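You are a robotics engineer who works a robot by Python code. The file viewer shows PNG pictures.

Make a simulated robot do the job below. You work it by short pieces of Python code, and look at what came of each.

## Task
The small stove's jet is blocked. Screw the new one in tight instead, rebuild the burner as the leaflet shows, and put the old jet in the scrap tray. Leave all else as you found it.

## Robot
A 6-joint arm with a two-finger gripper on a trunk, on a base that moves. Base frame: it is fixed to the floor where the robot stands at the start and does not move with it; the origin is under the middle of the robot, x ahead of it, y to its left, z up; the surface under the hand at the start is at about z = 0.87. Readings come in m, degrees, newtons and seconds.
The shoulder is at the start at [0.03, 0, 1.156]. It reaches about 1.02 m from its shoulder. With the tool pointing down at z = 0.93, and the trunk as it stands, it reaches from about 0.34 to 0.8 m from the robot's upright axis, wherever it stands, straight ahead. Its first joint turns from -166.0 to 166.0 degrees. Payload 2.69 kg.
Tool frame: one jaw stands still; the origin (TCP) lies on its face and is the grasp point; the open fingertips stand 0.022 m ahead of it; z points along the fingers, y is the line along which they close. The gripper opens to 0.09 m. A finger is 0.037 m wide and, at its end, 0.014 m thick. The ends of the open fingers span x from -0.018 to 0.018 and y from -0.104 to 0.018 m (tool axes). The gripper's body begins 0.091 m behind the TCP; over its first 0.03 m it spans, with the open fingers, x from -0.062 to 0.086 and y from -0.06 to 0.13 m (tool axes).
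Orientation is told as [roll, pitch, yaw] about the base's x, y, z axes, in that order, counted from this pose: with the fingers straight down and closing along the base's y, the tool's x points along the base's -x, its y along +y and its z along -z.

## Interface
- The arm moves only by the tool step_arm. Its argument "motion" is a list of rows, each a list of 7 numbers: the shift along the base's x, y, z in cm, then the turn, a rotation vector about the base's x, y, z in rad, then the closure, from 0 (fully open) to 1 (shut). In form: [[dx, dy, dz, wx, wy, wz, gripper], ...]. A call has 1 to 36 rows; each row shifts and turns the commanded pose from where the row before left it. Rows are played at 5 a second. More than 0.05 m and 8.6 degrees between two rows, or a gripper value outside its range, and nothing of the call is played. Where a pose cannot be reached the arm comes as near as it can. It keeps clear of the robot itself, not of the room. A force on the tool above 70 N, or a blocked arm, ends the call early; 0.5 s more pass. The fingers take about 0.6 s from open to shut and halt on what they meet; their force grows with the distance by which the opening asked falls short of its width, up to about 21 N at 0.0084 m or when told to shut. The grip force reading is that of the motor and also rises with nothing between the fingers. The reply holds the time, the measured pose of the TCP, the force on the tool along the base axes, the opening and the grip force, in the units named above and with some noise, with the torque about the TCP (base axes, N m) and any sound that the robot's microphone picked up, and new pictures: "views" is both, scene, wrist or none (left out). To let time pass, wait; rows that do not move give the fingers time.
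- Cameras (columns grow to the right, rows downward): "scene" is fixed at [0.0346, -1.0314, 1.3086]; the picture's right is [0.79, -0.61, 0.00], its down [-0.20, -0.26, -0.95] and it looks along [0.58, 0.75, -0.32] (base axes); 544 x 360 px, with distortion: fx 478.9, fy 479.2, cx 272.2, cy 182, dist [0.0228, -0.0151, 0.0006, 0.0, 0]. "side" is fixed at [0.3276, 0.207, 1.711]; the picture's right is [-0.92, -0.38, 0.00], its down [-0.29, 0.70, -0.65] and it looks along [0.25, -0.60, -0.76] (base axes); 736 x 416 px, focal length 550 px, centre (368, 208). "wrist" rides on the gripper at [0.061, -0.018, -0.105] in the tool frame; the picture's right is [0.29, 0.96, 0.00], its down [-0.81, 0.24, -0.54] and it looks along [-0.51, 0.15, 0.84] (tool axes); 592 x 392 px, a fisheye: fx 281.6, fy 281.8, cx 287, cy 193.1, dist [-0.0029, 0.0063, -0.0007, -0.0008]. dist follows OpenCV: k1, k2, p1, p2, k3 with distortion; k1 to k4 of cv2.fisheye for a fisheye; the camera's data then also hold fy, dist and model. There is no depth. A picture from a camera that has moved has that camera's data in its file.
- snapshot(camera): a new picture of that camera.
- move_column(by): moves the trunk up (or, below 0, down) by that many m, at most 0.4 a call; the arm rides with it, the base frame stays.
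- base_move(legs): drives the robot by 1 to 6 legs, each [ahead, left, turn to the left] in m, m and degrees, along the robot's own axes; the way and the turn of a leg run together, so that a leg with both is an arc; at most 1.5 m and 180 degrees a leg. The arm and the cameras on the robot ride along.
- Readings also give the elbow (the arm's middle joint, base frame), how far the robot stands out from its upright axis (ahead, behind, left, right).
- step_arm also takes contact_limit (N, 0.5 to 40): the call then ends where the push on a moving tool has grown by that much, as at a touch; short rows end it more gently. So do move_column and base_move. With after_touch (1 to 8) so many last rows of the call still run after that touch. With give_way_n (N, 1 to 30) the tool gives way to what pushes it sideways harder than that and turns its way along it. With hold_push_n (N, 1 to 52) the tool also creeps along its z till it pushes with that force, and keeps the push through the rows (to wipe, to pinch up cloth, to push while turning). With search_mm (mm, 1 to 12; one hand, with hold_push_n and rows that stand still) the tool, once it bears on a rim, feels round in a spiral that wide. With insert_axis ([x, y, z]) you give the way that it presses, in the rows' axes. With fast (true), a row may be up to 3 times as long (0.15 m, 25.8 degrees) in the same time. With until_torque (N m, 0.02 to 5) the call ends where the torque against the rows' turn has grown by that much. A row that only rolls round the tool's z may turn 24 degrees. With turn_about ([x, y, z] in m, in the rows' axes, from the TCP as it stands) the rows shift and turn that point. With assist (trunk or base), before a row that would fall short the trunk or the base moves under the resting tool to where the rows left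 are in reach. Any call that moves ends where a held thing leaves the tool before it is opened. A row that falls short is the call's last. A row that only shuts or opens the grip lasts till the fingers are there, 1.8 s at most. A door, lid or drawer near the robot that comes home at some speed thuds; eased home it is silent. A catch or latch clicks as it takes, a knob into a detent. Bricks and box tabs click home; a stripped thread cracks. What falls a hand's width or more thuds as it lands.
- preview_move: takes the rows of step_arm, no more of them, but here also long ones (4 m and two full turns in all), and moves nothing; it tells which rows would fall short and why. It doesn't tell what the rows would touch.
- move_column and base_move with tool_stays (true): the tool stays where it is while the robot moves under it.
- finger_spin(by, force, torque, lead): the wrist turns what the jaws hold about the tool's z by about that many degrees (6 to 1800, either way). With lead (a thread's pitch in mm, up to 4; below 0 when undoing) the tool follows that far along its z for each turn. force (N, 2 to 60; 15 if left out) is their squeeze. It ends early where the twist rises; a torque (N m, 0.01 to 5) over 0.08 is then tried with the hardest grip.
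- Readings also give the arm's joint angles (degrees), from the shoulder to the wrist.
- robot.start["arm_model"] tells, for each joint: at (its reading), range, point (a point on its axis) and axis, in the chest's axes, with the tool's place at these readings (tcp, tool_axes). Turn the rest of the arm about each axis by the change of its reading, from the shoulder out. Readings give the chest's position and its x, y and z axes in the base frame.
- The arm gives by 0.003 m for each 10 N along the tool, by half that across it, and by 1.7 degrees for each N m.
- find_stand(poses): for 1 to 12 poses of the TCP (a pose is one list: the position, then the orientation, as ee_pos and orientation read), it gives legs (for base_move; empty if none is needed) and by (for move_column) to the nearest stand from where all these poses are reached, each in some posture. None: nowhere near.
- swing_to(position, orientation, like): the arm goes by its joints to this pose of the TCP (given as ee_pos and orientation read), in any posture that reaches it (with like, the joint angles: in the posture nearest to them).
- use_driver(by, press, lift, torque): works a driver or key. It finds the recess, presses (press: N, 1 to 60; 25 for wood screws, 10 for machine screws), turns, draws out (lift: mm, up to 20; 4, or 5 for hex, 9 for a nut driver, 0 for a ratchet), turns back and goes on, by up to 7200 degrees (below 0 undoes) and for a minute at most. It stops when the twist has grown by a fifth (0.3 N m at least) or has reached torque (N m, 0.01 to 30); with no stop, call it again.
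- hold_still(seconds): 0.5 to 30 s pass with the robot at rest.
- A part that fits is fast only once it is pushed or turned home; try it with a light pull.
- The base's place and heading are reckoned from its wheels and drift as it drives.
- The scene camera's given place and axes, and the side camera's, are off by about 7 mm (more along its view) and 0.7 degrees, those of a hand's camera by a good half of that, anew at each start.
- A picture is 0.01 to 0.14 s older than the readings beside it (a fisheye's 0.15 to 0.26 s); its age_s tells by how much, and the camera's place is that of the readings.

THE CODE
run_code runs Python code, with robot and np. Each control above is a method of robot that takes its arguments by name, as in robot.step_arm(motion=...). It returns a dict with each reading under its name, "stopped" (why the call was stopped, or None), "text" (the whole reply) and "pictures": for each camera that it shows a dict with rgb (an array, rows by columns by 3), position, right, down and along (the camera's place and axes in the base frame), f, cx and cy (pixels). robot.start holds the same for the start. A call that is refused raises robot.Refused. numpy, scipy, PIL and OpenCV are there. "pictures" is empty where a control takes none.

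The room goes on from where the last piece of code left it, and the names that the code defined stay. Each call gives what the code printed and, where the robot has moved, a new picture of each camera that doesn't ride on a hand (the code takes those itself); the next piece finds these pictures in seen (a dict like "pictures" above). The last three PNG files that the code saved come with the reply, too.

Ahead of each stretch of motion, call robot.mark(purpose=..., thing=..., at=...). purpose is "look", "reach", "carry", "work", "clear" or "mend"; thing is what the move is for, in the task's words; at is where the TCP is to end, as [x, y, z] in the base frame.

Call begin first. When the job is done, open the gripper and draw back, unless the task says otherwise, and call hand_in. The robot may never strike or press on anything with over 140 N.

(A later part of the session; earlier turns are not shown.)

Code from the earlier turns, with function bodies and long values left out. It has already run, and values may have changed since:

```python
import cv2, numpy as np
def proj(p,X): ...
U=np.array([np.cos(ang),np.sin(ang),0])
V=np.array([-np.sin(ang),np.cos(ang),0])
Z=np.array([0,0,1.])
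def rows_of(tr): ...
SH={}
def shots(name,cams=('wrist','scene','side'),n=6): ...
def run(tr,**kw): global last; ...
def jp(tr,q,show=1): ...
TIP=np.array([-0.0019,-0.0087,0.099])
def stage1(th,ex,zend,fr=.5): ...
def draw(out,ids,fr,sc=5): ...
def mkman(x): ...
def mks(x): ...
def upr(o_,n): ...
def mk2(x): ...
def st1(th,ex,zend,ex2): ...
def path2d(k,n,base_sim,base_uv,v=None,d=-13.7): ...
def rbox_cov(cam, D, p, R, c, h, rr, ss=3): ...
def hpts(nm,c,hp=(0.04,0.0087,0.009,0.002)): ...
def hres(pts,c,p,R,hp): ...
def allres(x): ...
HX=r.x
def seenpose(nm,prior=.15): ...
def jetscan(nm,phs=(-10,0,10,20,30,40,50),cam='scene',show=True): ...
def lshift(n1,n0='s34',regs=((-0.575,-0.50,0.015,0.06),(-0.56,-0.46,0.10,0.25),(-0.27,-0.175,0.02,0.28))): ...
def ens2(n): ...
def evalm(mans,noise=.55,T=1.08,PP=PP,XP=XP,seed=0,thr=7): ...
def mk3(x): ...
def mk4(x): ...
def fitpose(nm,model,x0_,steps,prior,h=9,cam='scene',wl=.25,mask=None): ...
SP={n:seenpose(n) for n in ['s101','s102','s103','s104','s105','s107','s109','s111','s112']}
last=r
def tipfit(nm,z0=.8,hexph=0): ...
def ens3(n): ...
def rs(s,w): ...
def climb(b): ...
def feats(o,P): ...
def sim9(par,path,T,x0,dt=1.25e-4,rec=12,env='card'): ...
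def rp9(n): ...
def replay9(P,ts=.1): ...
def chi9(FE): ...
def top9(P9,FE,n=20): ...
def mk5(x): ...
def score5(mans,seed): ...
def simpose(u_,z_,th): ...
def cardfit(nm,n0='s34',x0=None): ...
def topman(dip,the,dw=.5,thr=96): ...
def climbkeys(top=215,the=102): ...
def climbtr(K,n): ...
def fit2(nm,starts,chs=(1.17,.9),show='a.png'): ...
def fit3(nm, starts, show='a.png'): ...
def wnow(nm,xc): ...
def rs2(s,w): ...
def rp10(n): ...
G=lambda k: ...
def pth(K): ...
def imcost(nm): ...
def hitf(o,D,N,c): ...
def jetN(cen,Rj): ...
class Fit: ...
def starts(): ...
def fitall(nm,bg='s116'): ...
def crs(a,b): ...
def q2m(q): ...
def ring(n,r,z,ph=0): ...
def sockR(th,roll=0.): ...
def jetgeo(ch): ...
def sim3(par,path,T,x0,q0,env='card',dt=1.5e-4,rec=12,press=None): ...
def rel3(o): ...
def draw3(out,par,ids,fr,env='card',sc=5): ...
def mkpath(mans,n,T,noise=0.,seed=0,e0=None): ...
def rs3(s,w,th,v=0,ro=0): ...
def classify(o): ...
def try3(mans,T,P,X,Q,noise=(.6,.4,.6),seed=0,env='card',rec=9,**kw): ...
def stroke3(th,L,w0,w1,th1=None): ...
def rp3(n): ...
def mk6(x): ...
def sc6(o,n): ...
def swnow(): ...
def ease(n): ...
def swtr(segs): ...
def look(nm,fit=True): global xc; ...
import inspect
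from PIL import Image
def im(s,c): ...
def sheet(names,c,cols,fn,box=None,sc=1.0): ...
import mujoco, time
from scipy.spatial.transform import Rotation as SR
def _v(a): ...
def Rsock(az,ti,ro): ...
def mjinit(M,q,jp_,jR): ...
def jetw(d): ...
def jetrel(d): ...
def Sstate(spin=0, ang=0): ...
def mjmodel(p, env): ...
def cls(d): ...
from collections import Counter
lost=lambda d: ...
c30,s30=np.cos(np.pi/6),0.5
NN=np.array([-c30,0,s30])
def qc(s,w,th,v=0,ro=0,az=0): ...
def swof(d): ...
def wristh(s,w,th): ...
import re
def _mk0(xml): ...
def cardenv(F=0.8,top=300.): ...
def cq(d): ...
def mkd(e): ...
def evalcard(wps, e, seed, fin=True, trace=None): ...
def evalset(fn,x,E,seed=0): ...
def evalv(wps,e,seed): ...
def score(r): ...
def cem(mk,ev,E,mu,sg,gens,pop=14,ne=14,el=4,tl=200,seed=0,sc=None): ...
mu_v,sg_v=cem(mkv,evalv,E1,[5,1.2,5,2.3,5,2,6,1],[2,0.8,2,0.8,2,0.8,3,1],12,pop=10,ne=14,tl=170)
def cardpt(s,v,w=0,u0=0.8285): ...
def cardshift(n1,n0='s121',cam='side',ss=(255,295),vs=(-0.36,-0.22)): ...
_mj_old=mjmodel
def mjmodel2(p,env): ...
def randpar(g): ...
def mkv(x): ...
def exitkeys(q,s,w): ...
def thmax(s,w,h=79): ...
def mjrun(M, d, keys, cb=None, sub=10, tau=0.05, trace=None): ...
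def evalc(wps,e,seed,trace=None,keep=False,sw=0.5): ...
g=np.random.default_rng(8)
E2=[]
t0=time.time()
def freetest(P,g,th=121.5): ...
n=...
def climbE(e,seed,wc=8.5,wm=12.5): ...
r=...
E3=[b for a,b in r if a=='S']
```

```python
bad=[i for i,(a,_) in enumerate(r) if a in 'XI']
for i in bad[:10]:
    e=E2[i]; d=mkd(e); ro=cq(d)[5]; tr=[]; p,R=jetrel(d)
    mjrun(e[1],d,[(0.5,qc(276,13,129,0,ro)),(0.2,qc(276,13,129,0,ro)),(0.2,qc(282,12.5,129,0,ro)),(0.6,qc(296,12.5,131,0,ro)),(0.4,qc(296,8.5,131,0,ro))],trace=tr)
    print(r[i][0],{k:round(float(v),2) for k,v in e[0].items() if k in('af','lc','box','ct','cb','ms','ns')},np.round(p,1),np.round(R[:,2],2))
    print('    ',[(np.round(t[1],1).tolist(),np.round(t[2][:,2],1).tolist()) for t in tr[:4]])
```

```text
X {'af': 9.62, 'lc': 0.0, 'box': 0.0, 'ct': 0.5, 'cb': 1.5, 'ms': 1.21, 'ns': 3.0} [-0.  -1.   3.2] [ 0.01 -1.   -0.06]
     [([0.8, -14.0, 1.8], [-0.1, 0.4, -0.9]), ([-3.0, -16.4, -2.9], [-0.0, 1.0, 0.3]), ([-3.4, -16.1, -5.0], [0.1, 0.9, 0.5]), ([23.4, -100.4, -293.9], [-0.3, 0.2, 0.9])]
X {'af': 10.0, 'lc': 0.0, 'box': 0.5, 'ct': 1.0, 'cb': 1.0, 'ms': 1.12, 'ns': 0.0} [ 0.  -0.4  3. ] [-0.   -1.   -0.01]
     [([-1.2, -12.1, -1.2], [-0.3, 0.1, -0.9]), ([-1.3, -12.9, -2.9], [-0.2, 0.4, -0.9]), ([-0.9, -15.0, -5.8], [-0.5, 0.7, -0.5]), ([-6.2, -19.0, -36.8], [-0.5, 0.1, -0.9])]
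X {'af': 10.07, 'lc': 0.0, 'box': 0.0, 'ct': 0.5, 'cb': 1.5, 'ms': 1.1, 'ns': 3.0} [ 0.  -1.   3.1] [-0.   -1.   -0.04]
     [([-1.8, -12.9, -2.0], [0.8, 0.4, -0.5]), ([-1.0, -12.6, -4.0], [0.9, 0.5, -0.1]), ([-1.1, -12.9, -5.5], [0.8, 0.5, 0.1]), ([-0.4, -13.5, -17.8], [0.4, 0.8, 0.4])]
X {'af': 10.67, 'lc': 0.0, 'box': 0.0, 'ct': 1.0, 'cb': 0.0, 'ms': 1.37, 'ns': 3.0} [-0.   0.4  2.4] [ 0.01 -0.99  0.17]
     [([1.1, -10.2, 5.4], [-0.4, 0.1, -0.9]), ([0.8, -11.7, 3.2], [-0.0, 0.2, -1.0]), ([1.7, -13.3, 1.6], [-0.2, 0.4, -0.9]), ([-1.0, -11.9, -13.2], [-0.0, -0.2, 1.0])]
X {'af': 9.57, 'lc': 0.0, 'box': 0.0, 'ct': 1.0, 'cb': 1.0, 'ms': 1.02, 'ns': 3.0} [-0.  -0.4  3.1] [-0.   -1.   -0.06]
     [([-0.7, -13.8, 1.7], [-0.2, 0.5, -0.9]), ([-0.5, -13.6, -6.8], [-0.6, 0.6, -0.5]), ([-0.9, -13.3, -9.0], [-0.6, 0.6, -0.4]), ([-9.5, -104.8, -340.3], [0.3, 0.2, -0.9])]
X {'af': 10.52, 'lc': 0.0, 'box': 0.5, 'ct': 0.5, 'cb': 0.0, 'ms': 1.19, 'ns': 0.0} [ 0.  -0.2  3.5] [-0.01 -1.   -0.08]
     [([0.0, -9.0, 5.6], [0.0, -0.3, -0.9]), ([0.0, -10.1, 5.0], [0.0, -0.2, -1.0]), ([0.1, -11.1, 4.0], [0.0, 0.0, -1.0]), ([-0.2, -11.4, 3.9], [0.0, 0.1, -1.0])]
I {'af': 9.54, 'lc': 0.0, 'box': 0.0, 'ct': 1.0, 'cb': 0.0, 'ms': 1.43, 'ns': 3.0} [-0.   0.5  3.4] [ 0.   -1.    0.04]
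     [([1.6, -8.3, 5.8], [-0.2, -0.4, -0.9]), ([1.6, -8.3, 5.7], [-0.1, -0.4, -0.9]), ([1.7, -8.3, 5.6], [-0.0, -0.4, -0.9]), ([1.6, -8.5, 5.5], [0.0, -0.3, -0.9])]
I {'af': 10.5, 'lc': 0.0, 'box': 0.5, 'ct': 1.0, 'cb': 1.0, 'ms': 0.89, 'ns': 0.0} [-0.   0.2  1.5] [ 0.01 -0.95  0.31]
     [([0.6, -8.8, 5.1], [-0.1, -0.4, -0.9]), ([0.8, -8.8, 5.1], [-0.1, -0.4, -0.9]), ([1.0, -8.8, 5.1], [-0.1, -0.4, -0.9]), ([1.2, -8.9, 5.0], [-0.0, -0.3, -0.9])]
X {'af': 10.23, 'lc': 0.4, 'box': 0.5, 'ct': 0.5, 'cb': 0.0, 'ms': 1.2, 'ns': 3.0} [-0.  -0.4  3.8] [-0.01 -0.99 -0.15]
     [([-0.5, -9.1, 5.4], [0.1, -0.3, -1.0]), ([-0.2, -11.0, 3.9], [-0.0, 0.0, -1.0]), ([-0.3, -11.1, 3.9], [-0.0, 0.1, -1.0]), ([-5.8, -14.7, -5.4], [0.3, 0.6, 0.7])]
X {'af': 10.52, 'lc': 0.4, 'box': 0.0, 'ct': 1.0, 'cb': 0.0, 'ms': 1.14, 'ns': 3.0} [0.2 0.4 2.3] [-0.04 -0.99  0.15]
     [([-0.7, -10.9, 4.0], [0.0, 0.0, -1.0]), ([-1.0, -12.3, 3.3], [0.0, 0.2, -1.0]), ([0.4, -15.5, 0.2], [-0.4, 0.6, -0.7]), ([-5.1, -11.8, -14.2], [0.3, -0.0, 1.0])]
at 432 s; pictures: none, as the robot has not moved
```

```python
e=E2[bad[7]]; M=e[1]; d=mkd(e); ro=cq(d)[5]; log=[]
def cbl(d): 
    p,R=jetrel(d); log.append((d.time,*p,*R[:,2],d.ncon,min([c.dist for c in d.contact] or [0])*1e3,np.abs(d.qvel[6:9]).max()*1e3,*(d.qpos[:3]-d.ctrl[:3])*1e3)); return False
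mjrun(M,d,[(0.5,qc(276,13,129,0,ro))],cb=cbl)
np.set_printoptions(suppress=True,linewidth=200)
print(np.round(np.array(log),2))
d=mkd(e)
for i in range(12):
    mujoco.mj_step(M,d); print(d.ncon,np.round([c.dist*1e3 for c in d.contact],3),np.round(d.qvel[6:],3))
```

```text
[[  0.05  -0.03   0.21   1.52   0.01  -0.95   0.31   4.    -0.01   4.59  -0.09   0.    -0.13]
 [  0.1   -0.03   0.1    1.77   0.01  -0.97   0.24   2.    -0.    26.05  -0.23  -0.    -0.3 ]
 [  0.15  -0.02  -0.97   3.23   0.    -1.    -0.05   8.    -0.03  63.39  -0.33  -0.    -0.41]
 [  0.2    0.07  -4.63   5.76  -0.01  -0.83  -0.56   0.     0.   158.21  -0.38  -0.    -0.47]
 [  0.25   0.17  -7.73   5.81  -0.04  -0.61  -0.79   3.    -0.18  36.88  -0.79  -0.    -0.44]
 [  0.3    0.24  -8.23   5.55  -0.06  -0.45  -0.89   3.    -0.25  14.16  -0.89  -0.01  -0.42]
 [  0.35   0.29  -8.45   5.43  -0.07  -0.42  -0.91   4.    -0.09  22.47  -0.99  -0.02  -0.47]
 [  0.4    0.36  -8.46   5.39  -0.07  -0.43  -0.9    3.    -0.21  44.87  -0.99  -0.03  -0.46]
 [  0.45   0.45  -8.5    5.39  -0.1   -0.42  -0.9    3.    -0.23  49.85  -0.97  -0.04  -0.43]
 [  0.5    0.58  -8.75   5.12  -0.14  -0.38  -0.92   6.    -0.11  19.39  -0.97  -0.07  -0.41]]
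4 [-0.    -0.001 -0.008 -0.009] [ 0.    -0.     0.     0.001  0.001 -0.001 -0.   ]
4 [-0.    -0.001 -0.008 -0.009] [ 0.    -0.     0.     0.001  0.001 -0.001  0.   ]
4 [-0.    -0.001 -0.008 -0.009] [ 0.    -0.     0.     0.001  0.001 -0.001  0.   ]
4 [-0.    -0.001 -0.008 -0.009] [ 0.    -0.     0.     0.001  0.001 -0.001 -0.   ]
4 [-0.    -0.001 -0.008 -0.009] [ 0.    -0.     0.     0.001  0.001 -0.001  0.   ]
4 [-0.    -0.001 -0.008 -0.009] [ 0.    -0.     0.     0.001  0.001 -0.001 -0.   ]
4 [-0.    -0.001 -0.008 -0.009] [ 0.    -0.     0.     0.001  0.001 -0.001  0.   ]
4 [-0.    -0.001 -0.008 -0.009] [ 0.    -0.     0.     0.001  0.001 -0.001  0.   ]
4 [-0.    -0.001 -0.008 -0.009] [ 0.    -0.     0.     0.001  0.001 -0.001  0.   ]
4 [-0.    -0.001 -0.008 -0.009] [ 0.    -0.     0.     0.001  0.001 -0.001  0.   ]
4 [-0.    -0.001 -0.008 -0.009] [ 0.    -0.     0.     0.001  0.001 -0.001  0.   ]
4 [-0.    -0.001 -0.008 -0.009] [ 0.    -0.     0.     0.001  0.001 -0.001  0.   ]
at 432 s; pictures: none, as the robot has not moved
```

```python
def _mk0(xml):
    m=re.search(r'<!--LATE(.*?)LATE-->',xml,re.S)
    if m: xml=xml.replace(m.group(0),'').replace('</worldbody>',m.group(1)+'</worldbody>')
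    xml=xml.replace('mass="0.3"','mass="1.0"').replace('armature="1e-4"','armature="3e-3"').replace('kv="50"','kv="70"').replace('kv="55"','kv="75"').replace('kv="0.15"','kv="0.42"').replace('kp="5" kv="0.08"','kp="20" kv="0.42"').replace('<position ','<position timeconst="0.04" ')
    return mujoco.MjModel.from_xml_string(xml)
def mjinit(M,q,jp_,jR):
    d=mujoco.MjData(M); qq=np.r_[np.array(q[:3])*1e-3,np.radians(q[3:])]
    d.qpos[:6]=qq; d.ctrl[:]=qq; d.act[:]=qq; d.qpos[6:9]=np.array(jp_)*1e-3; x=SR.from_matrix(jR).as_quat(); d.qpos[9:13]=[x[3],*x[:3]]
    mujoco.mj_forward(M,d); return d
def mkd(e):
    d=mujoco.MjData(e[1]); d.qpos[:]=e[2]; d.ctrl[:]=e[3]; d.act[:]=e[3]; mujoco.mj_forward(e[1],d); return d
_mjrun=mjrun
def mjrun(M,d,keys,cb=None,sub=10,tau=0.03,trace=None): return _mjrun(M,d,keys,cb=cb,tau=tau,trace=trace)
g=np.random.default_rng(8); E2=[]; n=0; t0=time.time()
while len(E2)<90 and time.time()-t0<100:
    n+=1; e=freetest(randpar(g),g)
    if e and jetrel(mkd(e))[0][2]>1.4: E2.append(e)
print(n,len(E2),round(time.time()-t0))
print('ms',np.round(np.percentile([e[0]['ms'] for e in E2],[5,25,50,75,95]),2),'out',np.round(np.percentile([jetrel(mkd(e))[0][2] for e in E2],[5,25,50,75,95]),2))
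for wm in (8.5,10.5,12.5):
    r=evalset(lambda x,e,s: climbE(e,s,8.5,wm),None,E2); print(wm,Counter(a for a,_ in r))
E3=[b for a,b in r if a=='S']
```

```text
318 90 20
ms [0.78 0.95 1.14 1.28 1.42] out [1.57 2.32 2.81 3.13 3.67]
8.5 Counter({'S': 65, 'I': 12, 'X': 12, 'L': 1})
10.5 Counter({'S': 65, 'X': 12, 'I': 10, 'L': 3})
12.5 Counter({'S': 70, 'X': 11, 'I': 9})
at 432 s; pictures: none, as the robot has not moved
```

```python
def present(e):
    d=mkd(e); ro=cq(d)[5]
    if mjrun(e[1],d,[(0.5,qc(276,13,129,0,ro)),(0.35,qc(276,13,129,0,ro))],cb=lost) and cls(d)=='S' and jetrel(d)[0][1]>-1.2: return (e[0],e[1],d.qpos.copy(),d.ctrl.copy())
E2p=[x for x in map(present,E2) if x]; print(len(E2p))
def climbE(e,seed,wc=8.5,wm=12.5):
    g=np.random.default_rng(seed); M=e[1]; d=mkd(e); ro=cq(d)[5]; ew=g.normal()*0.6; w=wc+ew
    ok=mjrun(M,d,[(0.2,qc(280,wm+ew,129,0,ro)),(0.6,qc(296,wm+ew,131,0,ro)),(0.4,qc(296,w,131,0,ro)),(0.35,qc(296,w,131,0,ro))],cb=lost)
    return (cls(d),(e[0],M,d.qpos.copy(),d.ctrl.copy()))
for wm in (8.5,10.5,12.5):
    r=evalset(lambda x,e,s: climbE(e,s,8.5,wm),None,E2p); print(wm,Counter(a for a,_ in r))
E3=[b for a,b in r if a=='S']
print('rock',np.round(np.percentile([e[2][13]*1e3 for e in E3],[5,25,50,75,95]),1))
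print('strut',np.round(np.percentile([e[2][13]*1e3+(e[3][:3]*1e3)@NN for e in E3],[5,25,50,75,95]),1))
print(Counter(evalset(evalv,mkv(mu_v),E3)))
mu_v2,sg_v2=cem(mkv,evalv,E3,mu_v,[2.5,0.8,2,0.8,2,0.8,3,1],12,pop=10,ne=14,tl=170,seed=3)
print(Counter(evalset(evalv,mkv(mu_v2),E3,seed=9)))
```

```text
68
8.5 Counter({'S': 63, 'L': 2, 'I': 2, 'X': 1})
10.5 Counter({'S': 64, 'X': 2, 'L': 1, 'I': 1})
12.5 Counter({'S': 68})
rock [0.3 0.9 1.4 1.8 2.8]
strut [ 9.   9.5  9.8 10.1 10.8]
Counter({'NN': 32, 'PN': 14, 'H': 9, 'PX': 5, 'PH': 4, 'S': 2, 'PP': 2})
0 0.79 0.72 0.91 [9.4 0.3 6.3 2.5 4.4 2.6 8.9 0.1] 7
1 0.65 0.64 0.86 [9.2 0.2 7.9 2.4 4.7 2.7 9.3 0.5] 16
2 0.85 0.76 0.95 [8.7 0.  7.5 2.4 6.4 2.9 9.5 0.7] 25
3 0.8 0.74 0.95 [9.  0.5 6.9 2.2 6.7 2.7 9.8 0.7] 34
4 0.71 0.73 0.81 [9.3 0.7 7.  2.3 6.7 2.7 9.2 0.8] 41
5 0.61 0.65 0.81 [9.  0.9 7.4 2.3 6.8 2.8 8.9 0.7] 49
6 0.9 0.81 0.9 [9.2 0.9 8.5 2.6 6.4 2.6 8.7 0.8] 56
7 0.9 0.82 0.91 [8.7 0.5 9.4 2.6 6.3 2.3 9.3 0.1] 64
8 0.69 0.72 0.81 [ 8.4  1.   9.9  2.5  7.   2.2  8.9 -0.3] 73
9 0.82 0.78 0.9 [ 8.6  1.1  9.4  2.1  7.3  2.6  9.6 -0. ] 83
10 0.9 0.81 0.91 [ 8.1  1.   9.1  2.1  7.5  2.3 11.4 -0.3] 91
11 0.95 0.86 0.95 [ 8.2  1.1  9.6  2.1  7.4  2.3 11.1 -0.5] 100
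Counter({'NN': 45, 'PN': 11, 'H': 6, 'PP': 2, 'PX': 2, 'NH': 1, 'PH': 1})
at 432 s; pictures: none, as the robot has not moved
```

```python
tr=swtr([(2,272.5,10.6,129),(5,292,9.9,131),(3,292,5.9,131)])
def swv(p,R):
    rel=p+R@TIP-cardpt(0,0); return np.round([rel@(U*0.5+Z*c30)*1e3,rel@(-U*c30+Z*0.5)*1e3,rel@V*1e3,np.degrees(np.arccos(-R[2,2]))],1)
for t in tr: print(swv(t[0],t[1]), t[2:])
rows=rows_of(tr); print(np.round(rows,3))
print(robot.preview_move(motion=rows)['text'])
q=np.array(last['joint angles'])[[0,1,3,4,5,6]]; _=jp(tr,q,3)
```

```text
[ 273.2   11.2 -496.   129. ] (1.0,)
[ 276.5   12.9 -496.   129. ] (1.0,)
[ 278.3   12.8 -496.   129.2] (1.0,)
[ 283.2   12.7 -496.   129.7] (1.0,)
[ 289.2   12.4 -496.   130.3] (1.0,)
[ 294.1   12.3 -496.   130.8] (1.0,)
[ 296.    12.2 -496.   131. ] (1.0,)
[ 296.    11.2 -496.   131. ] (1.0,)
[ 296.     9.2 -496.   131. ] (1.0,)
[ 296.     8.2 -496.   131. ] (1.0,)
[[ 0.019 -0.005  0.363 -0.    -0.     0.     1.   ]
 [ 0.019 -0.005  0.364  0.     0.    -0.     1.   ]
 [ 0.114 -0.028  0.13  -0.001 -0.003 -0.     1.   ]
 [ 0.299 -0.073  0.342 -0.002 -0.008 -0.     1.   ]
 [ 0.371 -0.09   0.423 -0.003 -0.01   0.     1.   ]
 [ 0.301 -0.073  0.343 -0.002 -0.008 -0.     1.   ]
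 [ 0.115 -0.028  0.131 -0.001 -0.003 -0.     1.   ]
 [ 0.084 -0.021 -0.05   0.     0.     0.     1.   ]
 [ 0.168 -0.041 -0.1    0.     0.     0.     1.   ]
 [ 0.084 -0.021 -0.05   0.     0.     0.     1.   ]]
every row is in reach
0 [ 42.  87.  46. 158.  87. -69.] e0.0 tip uv [ 0.9554 -0.496   1.1133] tilt 129.0 d -13.7
3 [ 42.  87.  45. 158.  86. -69.] e0.0 tip uv [ 0.9591 -0.496   1.1227] tilt 129.7 d -13.7
6 [ 42.  89.  40. 159.  84. -68.] e0.0 tip uv [ 0.9659 -0.496   1.1335] tilt 131.0 d -13.7
9 [ 41.  90.  38. 159.  83. -68.] e0.0 tip uv [ 0.9694 -0.496   1.1315] tilt 131.0 d -13.7
at 432 s; pictures: scene, side
```

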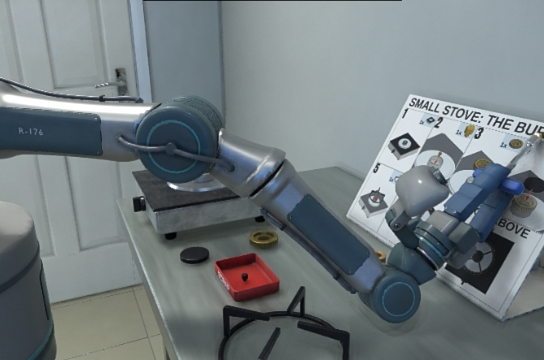

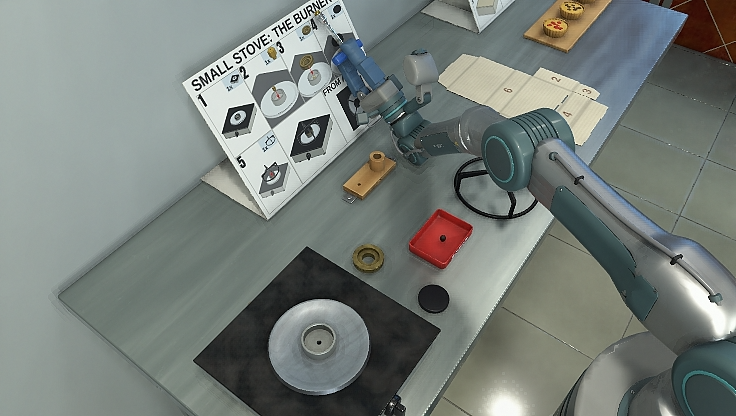

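```python
robot.mark(purpose='mend',thing='new jet',at=[float(x) for x in tr[6][0]])
r=run(tr[:7]); print(last['text'][:700])
shots('s123')
print('meas-cmd',np.round((np.array(SH['s123']['r']['ee_pos'])-SH['s123']['cmd'][0])*1e3,1),cardshift('s123'),cardshift('s123',cam='scene'))
def tipzoom(names,fn='c.png',h=16,sc=12):
    ims=[]
    for n in names:
        p,R=SH[n]['cmd'][0],SH[n]['cmd'][1]; tip=p+R@TIP; row=[]
        for c in ('scene','side'):
            px=np.ravel(proj(SH[n][c],tip)); x,y=int(round(px[0])),int(round(px[1]))
            A=np.pad(SH[n][c]['rgb'],((300,300),(300,300),(0,0)))[y+300-h:y+300+h,x+300-h:x+300+h]
            row.append(np.array(Image.fromarray(np.clip(A,0,255).astype(np.uint8)).resize((2*h*sc,2*h*sc),Image.BICUBIC)))
        ims.append(np.vstack(row))
    Image.fromarray(np.hstack(ims)).save(fn)
tipzoom(['s121','s122','s123'],h=20,sc=10)
```

```text
t 434.4 pos [0.741, -0.6878, 1.0743] ori [130.8, 0.5, -103.8] F [0.1, -0.2, -0.3] T [-0.01, 0.05, 0.0] gap 0.0171 gf 20.9 J [41.5, 87.0, 0.0, 43.9, 159.4, 85.7, -68.9] stop None
   > joints allow a turn about the tool's z of: [240.0, -100.0]
   > the wrist leant on something, up to 21 N
   cmd [ 0.7433 -0.6898  1.0751] [ 131.     0.  -103.7] err mm [-2.2876  1.9632 -0.8381]
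t: 434.4
ee_pos: [0.741, -0.6878, 1.0743]
orientation: [130.8, 0.5, -103.8]
wrist_force: [0.1, -0.2, -0.3]
wrist_torque: [-0.01, 0.05, 0.0]
finger_gap: 0.0171
finger_force: 20.9
joint angles: [41.5, 87.0, 0.0, 43.9, 159.4, 85.7, -68.9]
elbow: [0.3308, -0.4336, 1.1392]
joints allow a turn about the tool's z of: [240.0, -100.0]
the wrist leant on something, up to 21 N
trunk travel left (down, up): [-0.225, 0.315]
robot x, y, heading: [-0.0012, -0.1665, -0.3]
stands out: [0.78, 0.27, 0.27, 0.56]
chest position: [0.0037, -0.1679, 1.1565]
chest axes: [[1.0, -0.0054, -0.0036], [0.0054, 1.0, 0.0027], [0.0036, -0.0027, 1.0]]
meas-cmd [-2.3  2.  -0.8] (array([-0., -0.], dtype=float32), -0.0, array([-0.29,  0.07])) (array([ 0., -0.], dtype=float32), 0.0, array([0.31, 0.21]))
at 434 s; pictures: scene, side, c.png
```

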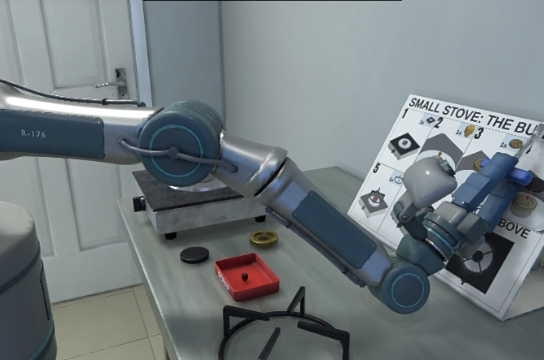

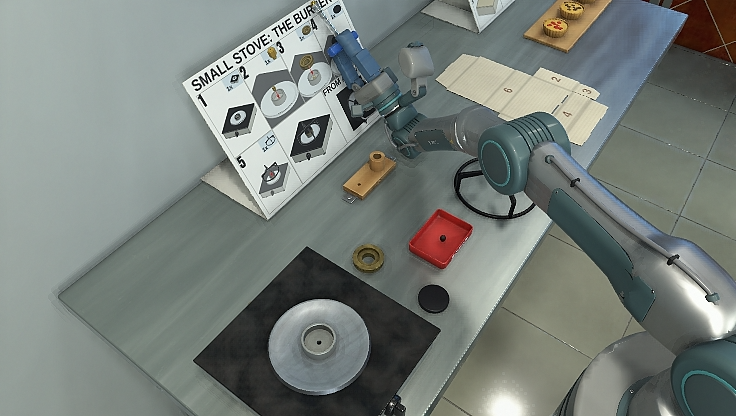

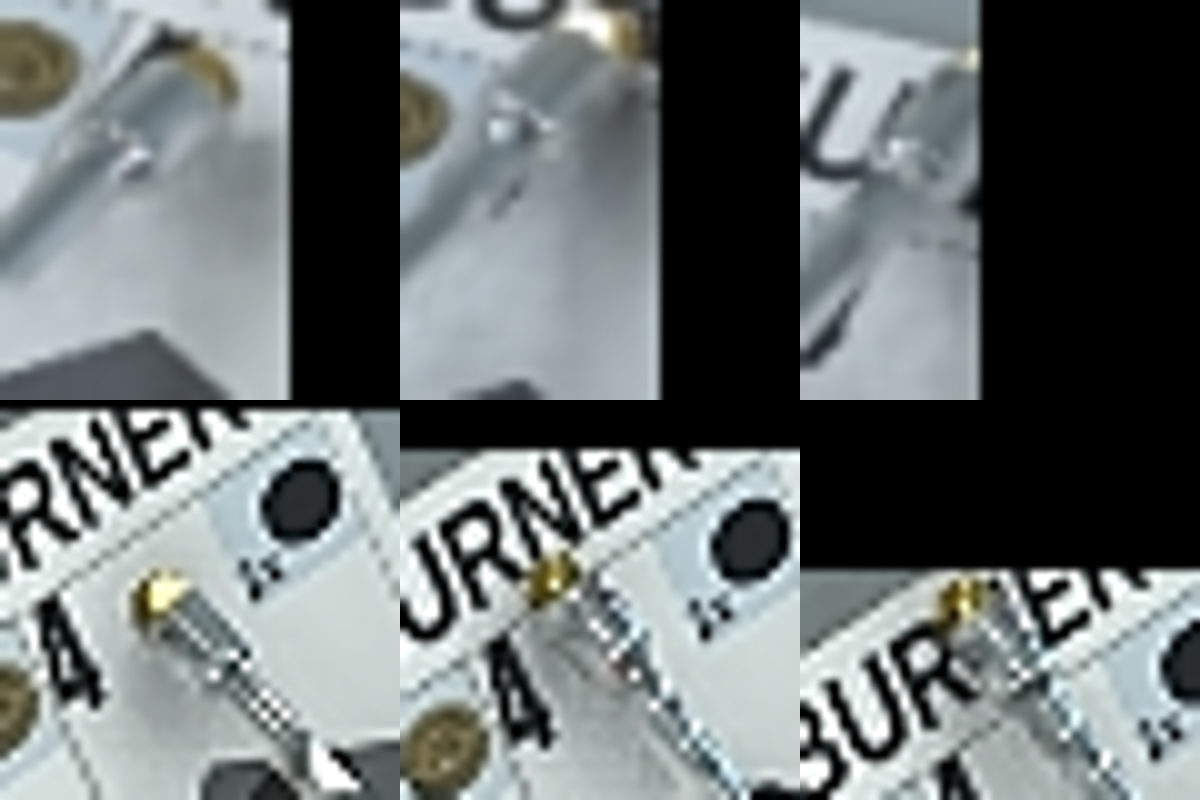

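```python
robot.mark(purpose='mend',thing='new jet',at=[float(x) for x in tr[-1][0]])
r=run(tr[7:]); shots('s124')
print(cardshift('s124'),cardshift('s124',cam='scene'))
tipzoom(['s122','s123','s124'],h=20,sc=10)
```

```text
t 435.4 pos [0.7451, -0.6895, 1.0718] ori [131.0, 0.4, -103.7] F [-2.4, 0.4, 0.1] T [-0.04, -0.09, 0.02] gap 0.0171 gf 20.8 J [41.3, 88.5, 0.0, 41.1, 159.5, 84.6, -68.5] stop None
   > joints allow a turn about the tool's z of: [240.0, -100.0]
   cmd [ 0.7467 -0.6906  1.0731] [ 131.     0.  -103.7] err mm [-1.553   1.0836 -1.3381]
(array([-0.61, -0.48], dtype=float32), 1.64, array([-0.29,  0.07])) (array([ 0.42, -0.1 ], dtype=float32), 0.77, array([0.31, 0.21]))
at 435 s; pictures: scene, side, c.png
```

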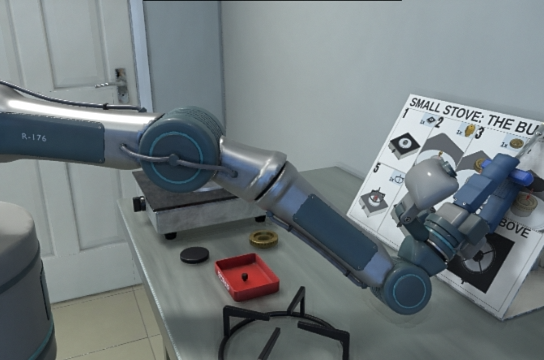

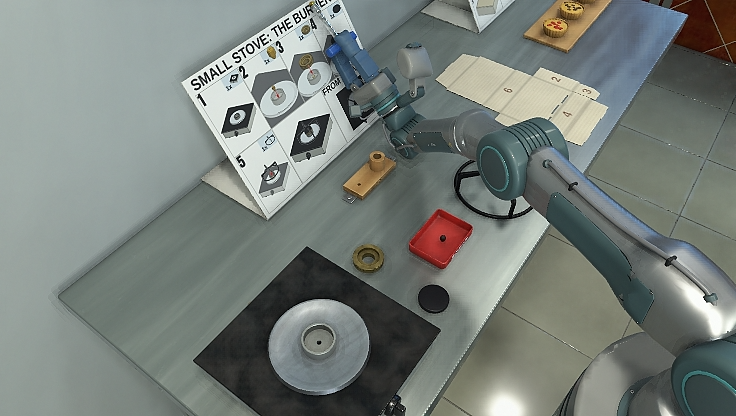

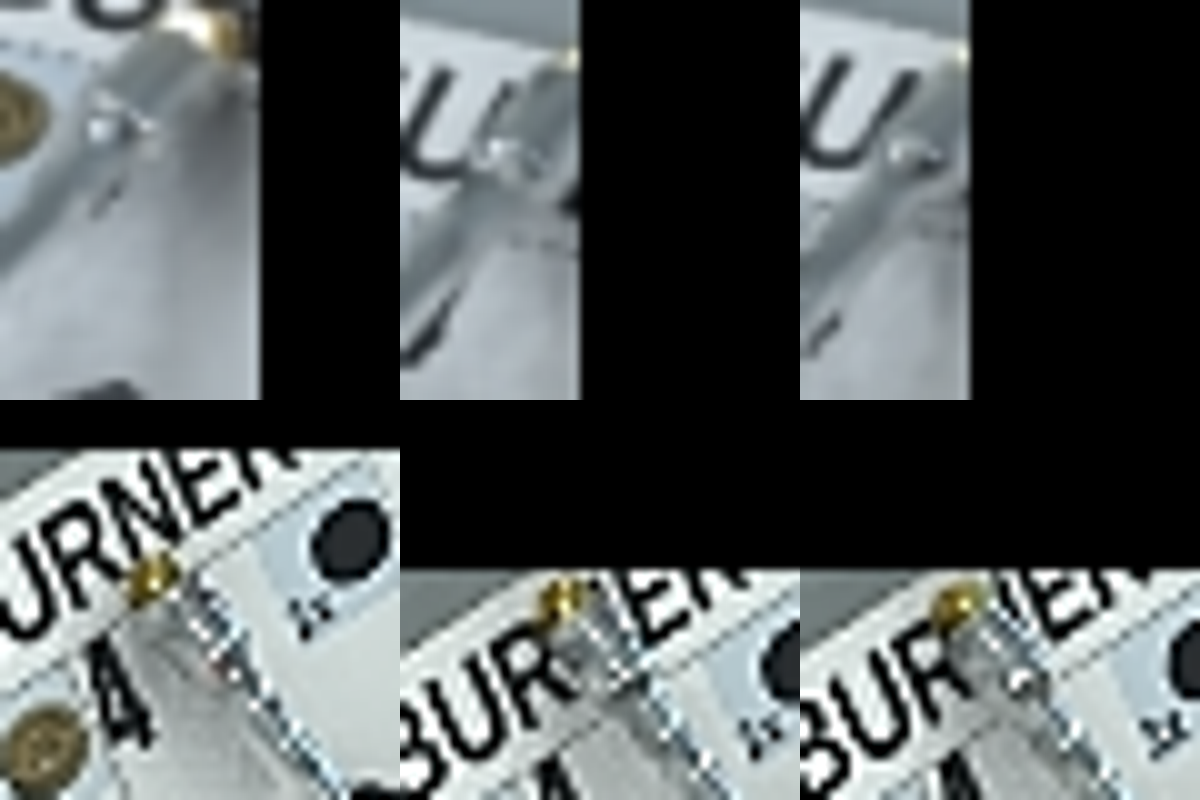

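```python
for n in ['s117','s119','s121','s123','s124']: print(n,SH[n]['r'].get('mean force'),SH[n]['r']['wrist_force'],SH[n]['r']['wrist_torque'])
def reparam(e,g):
    P=dict(e[0]); P['F']=g.uniform(0.7,2.3); P['me']=g.uniform(0.5,1.3); P['k']=g.uniform(1500,3000); M=mjmodel2(P,cardenv(P['F'],top=306)); return (P,M,e[2],e[3])
g=np.random.default_rng(11); E4=[]; t0=time.time()
for rep in range(4):
  for e in E2p:
    e=reparam(e,g); d=mkd(e); ro=cq(d)[5]; w=g.uniform(6.5,9.3)
    ok=mjrun(e[1],d,[(0.6,qc(296,w+4,131,0,ro)),(0.2,qc(296,w+4,131,0,ro)),(0.5,qc(296,w,131,0,ro)),(0.4,qc(296,w,131,0,ro))],cb=lost)
    if ok and cls(d)=='S' and abs(d.qpos[13]*1e3-1.45)<0.45: E4.append((e[0],e[1],d.qpos.copy(),d.ctrl.copy()))
print(len(E4),round(time.time()-t0),np.round(np.percentile([(e[3][:3]*1e3)@NN for e in E4],[5,25,50,75,95]),1))
print(Counter(evalset(evalv,mkv(mu_v2),E4,seed=9)))
mu_v3,sg_v3=cem(mkv,evalv,E4,mu_v2+np.array([0,0.4]*4),[2.5,0.7,2,0.6,2,0.6,3,0.8],12,pop=12,ne=20,tl=190,seed=4)
print(Counter(evalset(evalv,mkv(mu_v3),E4,seed=9)))
```

```text
s117 None [-1.6, 0.2, 0.6] [-0.03, -0.18, 0.05]
s119 None [-0.9, 0.7, -0.3] [0.0, -0.04, 0.04]
s121 None [0.4, 0.0, 0.2] [0.0, 0.02, 0.03]
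s123 None [0.1, -0.2, -0.3] [-0.01, 0.05, 0.0]
s124 None [-2.4, 0.4, 0.1] [-0.04, -0.09, 0.02]
71 15 [6.9 7.7 8.  8.4 8.8]
Counter({'NN': 44, 'PN': 15, 'H': 4, 'PH': 4, 'PP': 3, 'PX': 1})
0 0.76 0.71 0.88 [ 7.2  1.2  8.5  2.3  6.9  2.4 13.  -0. ] 11
1 0.94 0.82 0.94 [ 8.3  1.3  7.6  2.1  7.4  2.3 12.6 -0.1] 23
2 0.89 0.83 0.91 [ 7.9  1.2  7.4  2.5  8.2  3.  13.6  0.3] 35
3 0.84 0.74 0.86 [ 7.7  1.   6.3  2.7  7.6  3.1 15.   0.1] 47
4 0.89 0.85 0.97 [ 7.9  1.2  5.3  2.8  7.9  3.  15.  -0.4] 59
5 0.84 0.77 0.88 [ 6.9  1.2  5.1  2.7  7.6  2.8 13.7 -0.3] 69
6 0.86 0.82 0.97 [ 7.5  1.1  5.7  2.8  7.6  2.9 14.3 -0.2] 79
7 0.94 0.84 0.94 [ 7.7  1.   5.2  2.9  7.5  2.8 14.4 -0.2] 92
8 0.85 0.79 0.97 [ 8.7  1.   5.6  2.6  6.7  3.3 14.8  0.1] 106
9 0.9 0.86 0.94 [ 7.5  1.2  6.5  2.7  6.1  3.5 14.8  0.4] 121
10 0.93 0.82 0.93 [ 7.2  1.1  6.7  2.7  6.4  3.5 14.9  0.4] 135
11 0.94 0.88 0.94 [ 6.3  1.1  7.5  2.9  6.6  3.6 15.7  0.3] 150
Counter({'NN': 54, 'PN': 11, 'PX': 2, 'NH': 1, 'PP': 1, 'S': 1, 'PS': 1})
at 435 s; pictures: none, as the robot has not moved
```

```python
def thmax(s,w,h=81.5): return 90+np.degrees(np.arcsin(np.clip((1.4+s*c30+w*0.5-h)/267,0,0.95)))
def rowsv(x,step):
    S_=np.r_[296,296-np.cumsum(x[0::2])]; W_=np.r_[0,x[1::2]]
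    n=int(round((296-S_[-1])/step)); ss=np.linspace(296,S_[-1],n+1)[1:]
    return [(0.2,s,float(np.interp(-s,-S_,W_)),131,0,0) for s in ss]
for step in (7.2,4.5,3.0):
    print(step,Counter(evalset(evalv,rowsv(mu_v3,step),E4,seed=9)+evalset(evalv,rowsv(mu_v3,step),E4,seed=10)))
W_=rowsv(mu_v3,4.5)
tr=swtr([(1,s-4.0,5.9+dw,min(131,thmax(s,9))) for _,s,dw,_,_,_ in W_])
for t in tr: a=swv(t[0],t[1]); print(a, round(wristh(a[0],a[1],a[3]),1))
print(robot.preview_move(motion=rows_of(tr))['text']); q=np.array(last['joint angles'])[[0,1,3,4,5,6]]; _=jp(tr,q,3)
```

```text
7.2 Counter({'NN': 101, 'PN': 19, 'PP': 6, 'PH': 6, 'H': 5, 'NH': 2, 'PX': 2, 'S': 1})
4.5 Counter({'NN': 98, 'PN': 21, 'PP': 7, 'H': 5, 'PH': 4, 'PX': 3, 'NH': 1, 'S': 1, 'PS': 1, 'NX': 1})
3.0 Counter({'NN': 87, 'PN': 31, 'PH': 9, 'PX': 8, 'H': 3, 'PP': 3, 'S': 1})
[ 291.5    9.  -496.   131. ] 83.2
[ 286.9    9.9 -496.   130.4] 81.8
[ 282.4   11.1 -496.   129.3] 82.4
[ 277.9   11.6 -496.   128.2] 82.8
[ 273.4   11.3 -496.   127.1] 82.8
[ 268.8   10.4 -496.   126.1] 82.1
[ 264.3    9.4 -496.   125. ] 81.8
[ 259.8    8.5 -496.   124. ] 81.3
every row is in reach
0 [ 42.  90.  39. 159.  84. -68.] e0.0 tip uv [ 0.9665 -0.496   1.128 ] tilt 131.0 d -13.7
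3 [ 42.  86.  48. 158.  86. -70.] e0.0 tip uv [ 0.9574 -0.496   1.1175] tilt 128.2 d -13.7
6 [ 43.  83.  54. 156.  86. -70.] e0.0 tip uv [ 0.9525 -0.496   1.1047] tilt 125.0 d -13.7
at 435 s; pictures: scene, side
```

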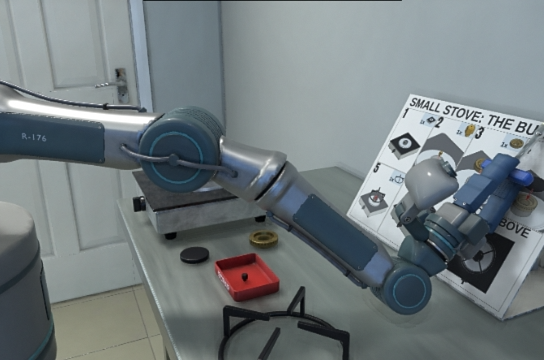

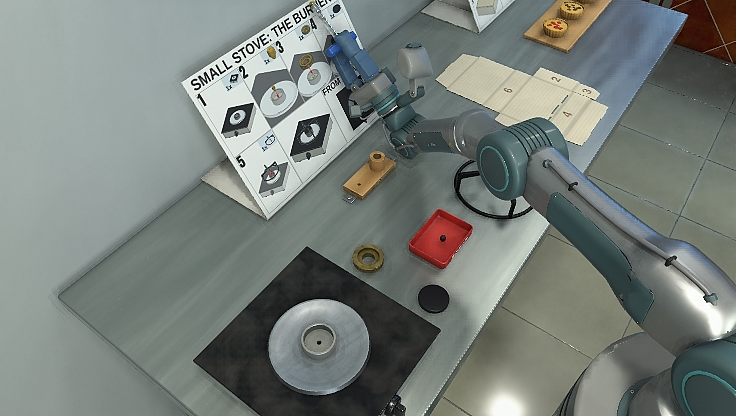

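```python
W_=rowsv(mu_v3,6.0)
tr=swtr([(1,s-4.0,5.9+dw,min(131,thmax(s,9))) for _,s,dw,_,_,_ in W_])
robot.mark(purpose='mend',thing='new jet',at=[float(x) for x in tr[-1][0]])
r=run(tr); shots('s125')
print(cardshift('s125'),cardshift('s125',cam='scene'))
_=fitall('s125')
tipzoom(['s120','s121','s125'],h=20,sc=12)
```

```text
t 437.0 pos [0.7194, -0.6829, 1.0513] ori [123.8, 0.5, -104.0] F [0.0, 1.0, -1.1] T [0.0, 0.02, 0.06] gap 0.0171 gf 21.1 J [43.0, 81.0, 0.0, 58.2, 156.2, 87.2, -71.1] stop None
   > joints allow a turn about the tool's z of: [240.0, -100.0]
   cmd [ 0.7225 -0.6847  1.0521] [ 124.0243    0.     -103.7   ] err mm [-3.1401  1.8055 -0.8244]
(array([0.01, 0.01], dtype=float32), -0.04, array([-0.29,  0.07])) (array([-0.  ,  0.02], dtype=float32), 0.02, array([0.31, 0.21]))
Traceback (most recent call last):
  File "code300", line 7, in <module>
    _=fitall('s125')
  File "code261", line 7, in fitall
    F_=Fit(nm,bg); res=[]
  File "code259", line 12, in __init__
    p,R=SP[nm]; s.R=R; s.m=p+R@TIP+HX[-3:]/1000; s.data=[]
        ~~^^^^
KeyError: 's125'
at 437 s; pictures: scene, side
```

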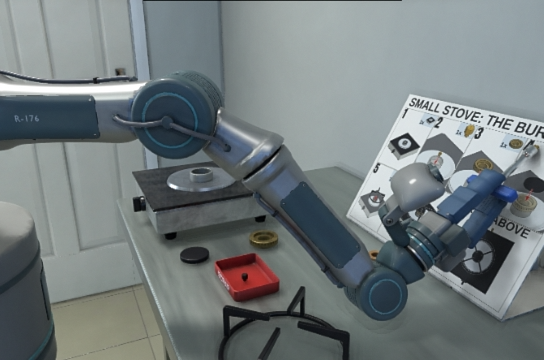

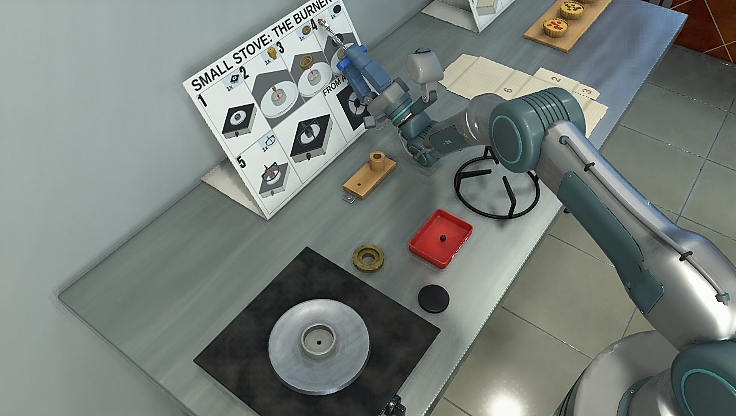

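```python
SP['s125']=seenpose('s125')
print(type(SP['s125']),len(SP['s125']),type(SP['s121']))
try: _=fitall('s125')
except Exception as e: print('err',e)
tipzoom(['s120','s121','s125'],h=20,sc=12)
```

```text
s125 n [23, 20] seen-cmd uvz [-1.   0.4  0.4] rms 0.26
<class 'tuple'> 2 <class 'tuple'>
s125 417 S az210 el90 r0 head [-1.5 -1.8  2.5] shank [-0.75 -0.37 -0.54] sock [ 0.5  1.2 -1.7]
s125 437 S az270 el90 r0 head [-0.7 -2.4  3. ] shank [-0.13 -0.97 -0.23] sock [ 0.5  1.3 -2. ]
s125 577 S az270 el55 r30 head [-0.2 -0.7  2.1] shank [-0.37 -0.74  0.56] sock [ 0.6  1.5 -1.7]
s125 577 S az30 el90 r0 head [ 0.9 -0.3  2.5] shank [ 0.85  0.5  -0.19] sock [-1.1 -0.1 -1.3]
s125 620 Nout0 head [-0.5 -0.1 -0.1] shank [ 0.09 -0.32  0.94] sock [ 0.1  1.  -1.6]
s125 631 R30 head [-0.3 -1.6  2.5] shank [ 0.12  0.3  -0.95] sock [ 0.2  1.4 -2.1]
at 437 s; pictures: c.png
```

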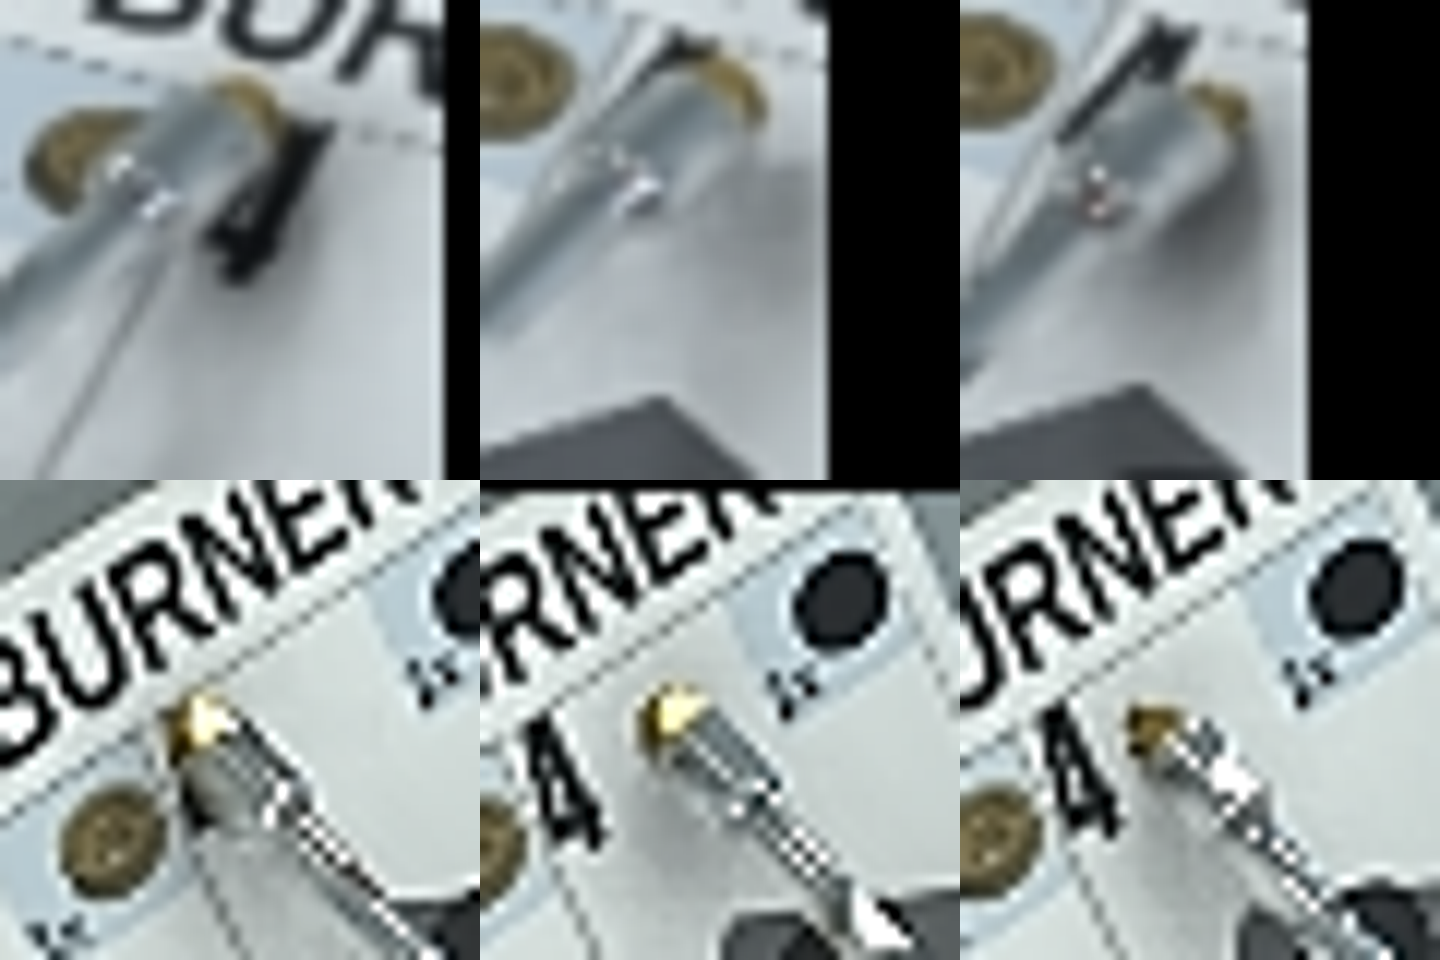

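```python
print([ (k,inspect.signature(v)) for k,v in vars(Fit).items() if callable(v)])
print(HX, TIP)
SP['s124']=seenpose('s124'); SP['s123']=seenpose('s123')
def ymap(n,c,bg='s116'):
    A=SH[n][c]['rgb'].astype(float); B=SH[bg][c]['rgb'].astype(float)
    y=lambda A: ((A[...,0]+A[...,1])/2-A[...,2])
    return y(A),y(B),A
ims=[]
for n in ['s120','s121','s125']:
    p,R=SP[n]; tip=p+R@TIP; row=[]
    for c in ('scene','side'):
        px=np.ravel(proj(SH[n][c],tip)); 
        ya,yb,A=ymap(n,c); x,y=int(round(px[0])),int(round(px[1])); h=14
        if c=='scene': y-=10
        else: x-=3
        sub=lambda Q: np.pad(Q,((30,30),(30,30))+((0,0),)*(Q.ndim-2))[y+30-h//2:y+30+h//2,x+30-h//2:x+30+h//2]
        Y=np.clip((sub(ya)+12)*2.6,0,255)
        row.append(np.hstack([np.kron(np.repeat(Y[...,None],3,2),np.ones((19,19,1))),np.kron(sub(A),np.ones((19,19,1)))]))
    ims.append(np.vstack(row))
Image.fromarray(np.clip(np.hstack(ims),0,255).astype(np.uint8)).save('a.png')
```

```text
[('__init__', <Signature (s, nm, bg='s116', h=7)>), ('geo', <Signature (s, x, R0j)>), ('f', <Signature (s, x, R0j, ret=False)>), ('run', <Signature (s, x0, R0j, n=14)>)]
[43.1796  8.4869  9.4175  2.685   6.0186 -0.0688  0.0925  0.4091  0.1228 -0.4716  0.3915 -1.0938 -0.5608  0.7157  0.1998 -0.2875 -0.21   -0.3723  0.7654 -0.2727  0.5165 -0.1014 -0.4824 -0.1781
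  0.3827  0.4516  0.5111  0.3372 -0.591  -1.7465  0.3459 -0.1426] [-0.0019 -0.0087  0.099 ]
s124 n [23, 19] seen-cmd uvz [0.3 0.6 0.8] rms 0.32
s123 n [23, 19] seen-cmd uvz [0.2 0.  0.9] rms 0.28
at 437 s; pictures: a.png
```

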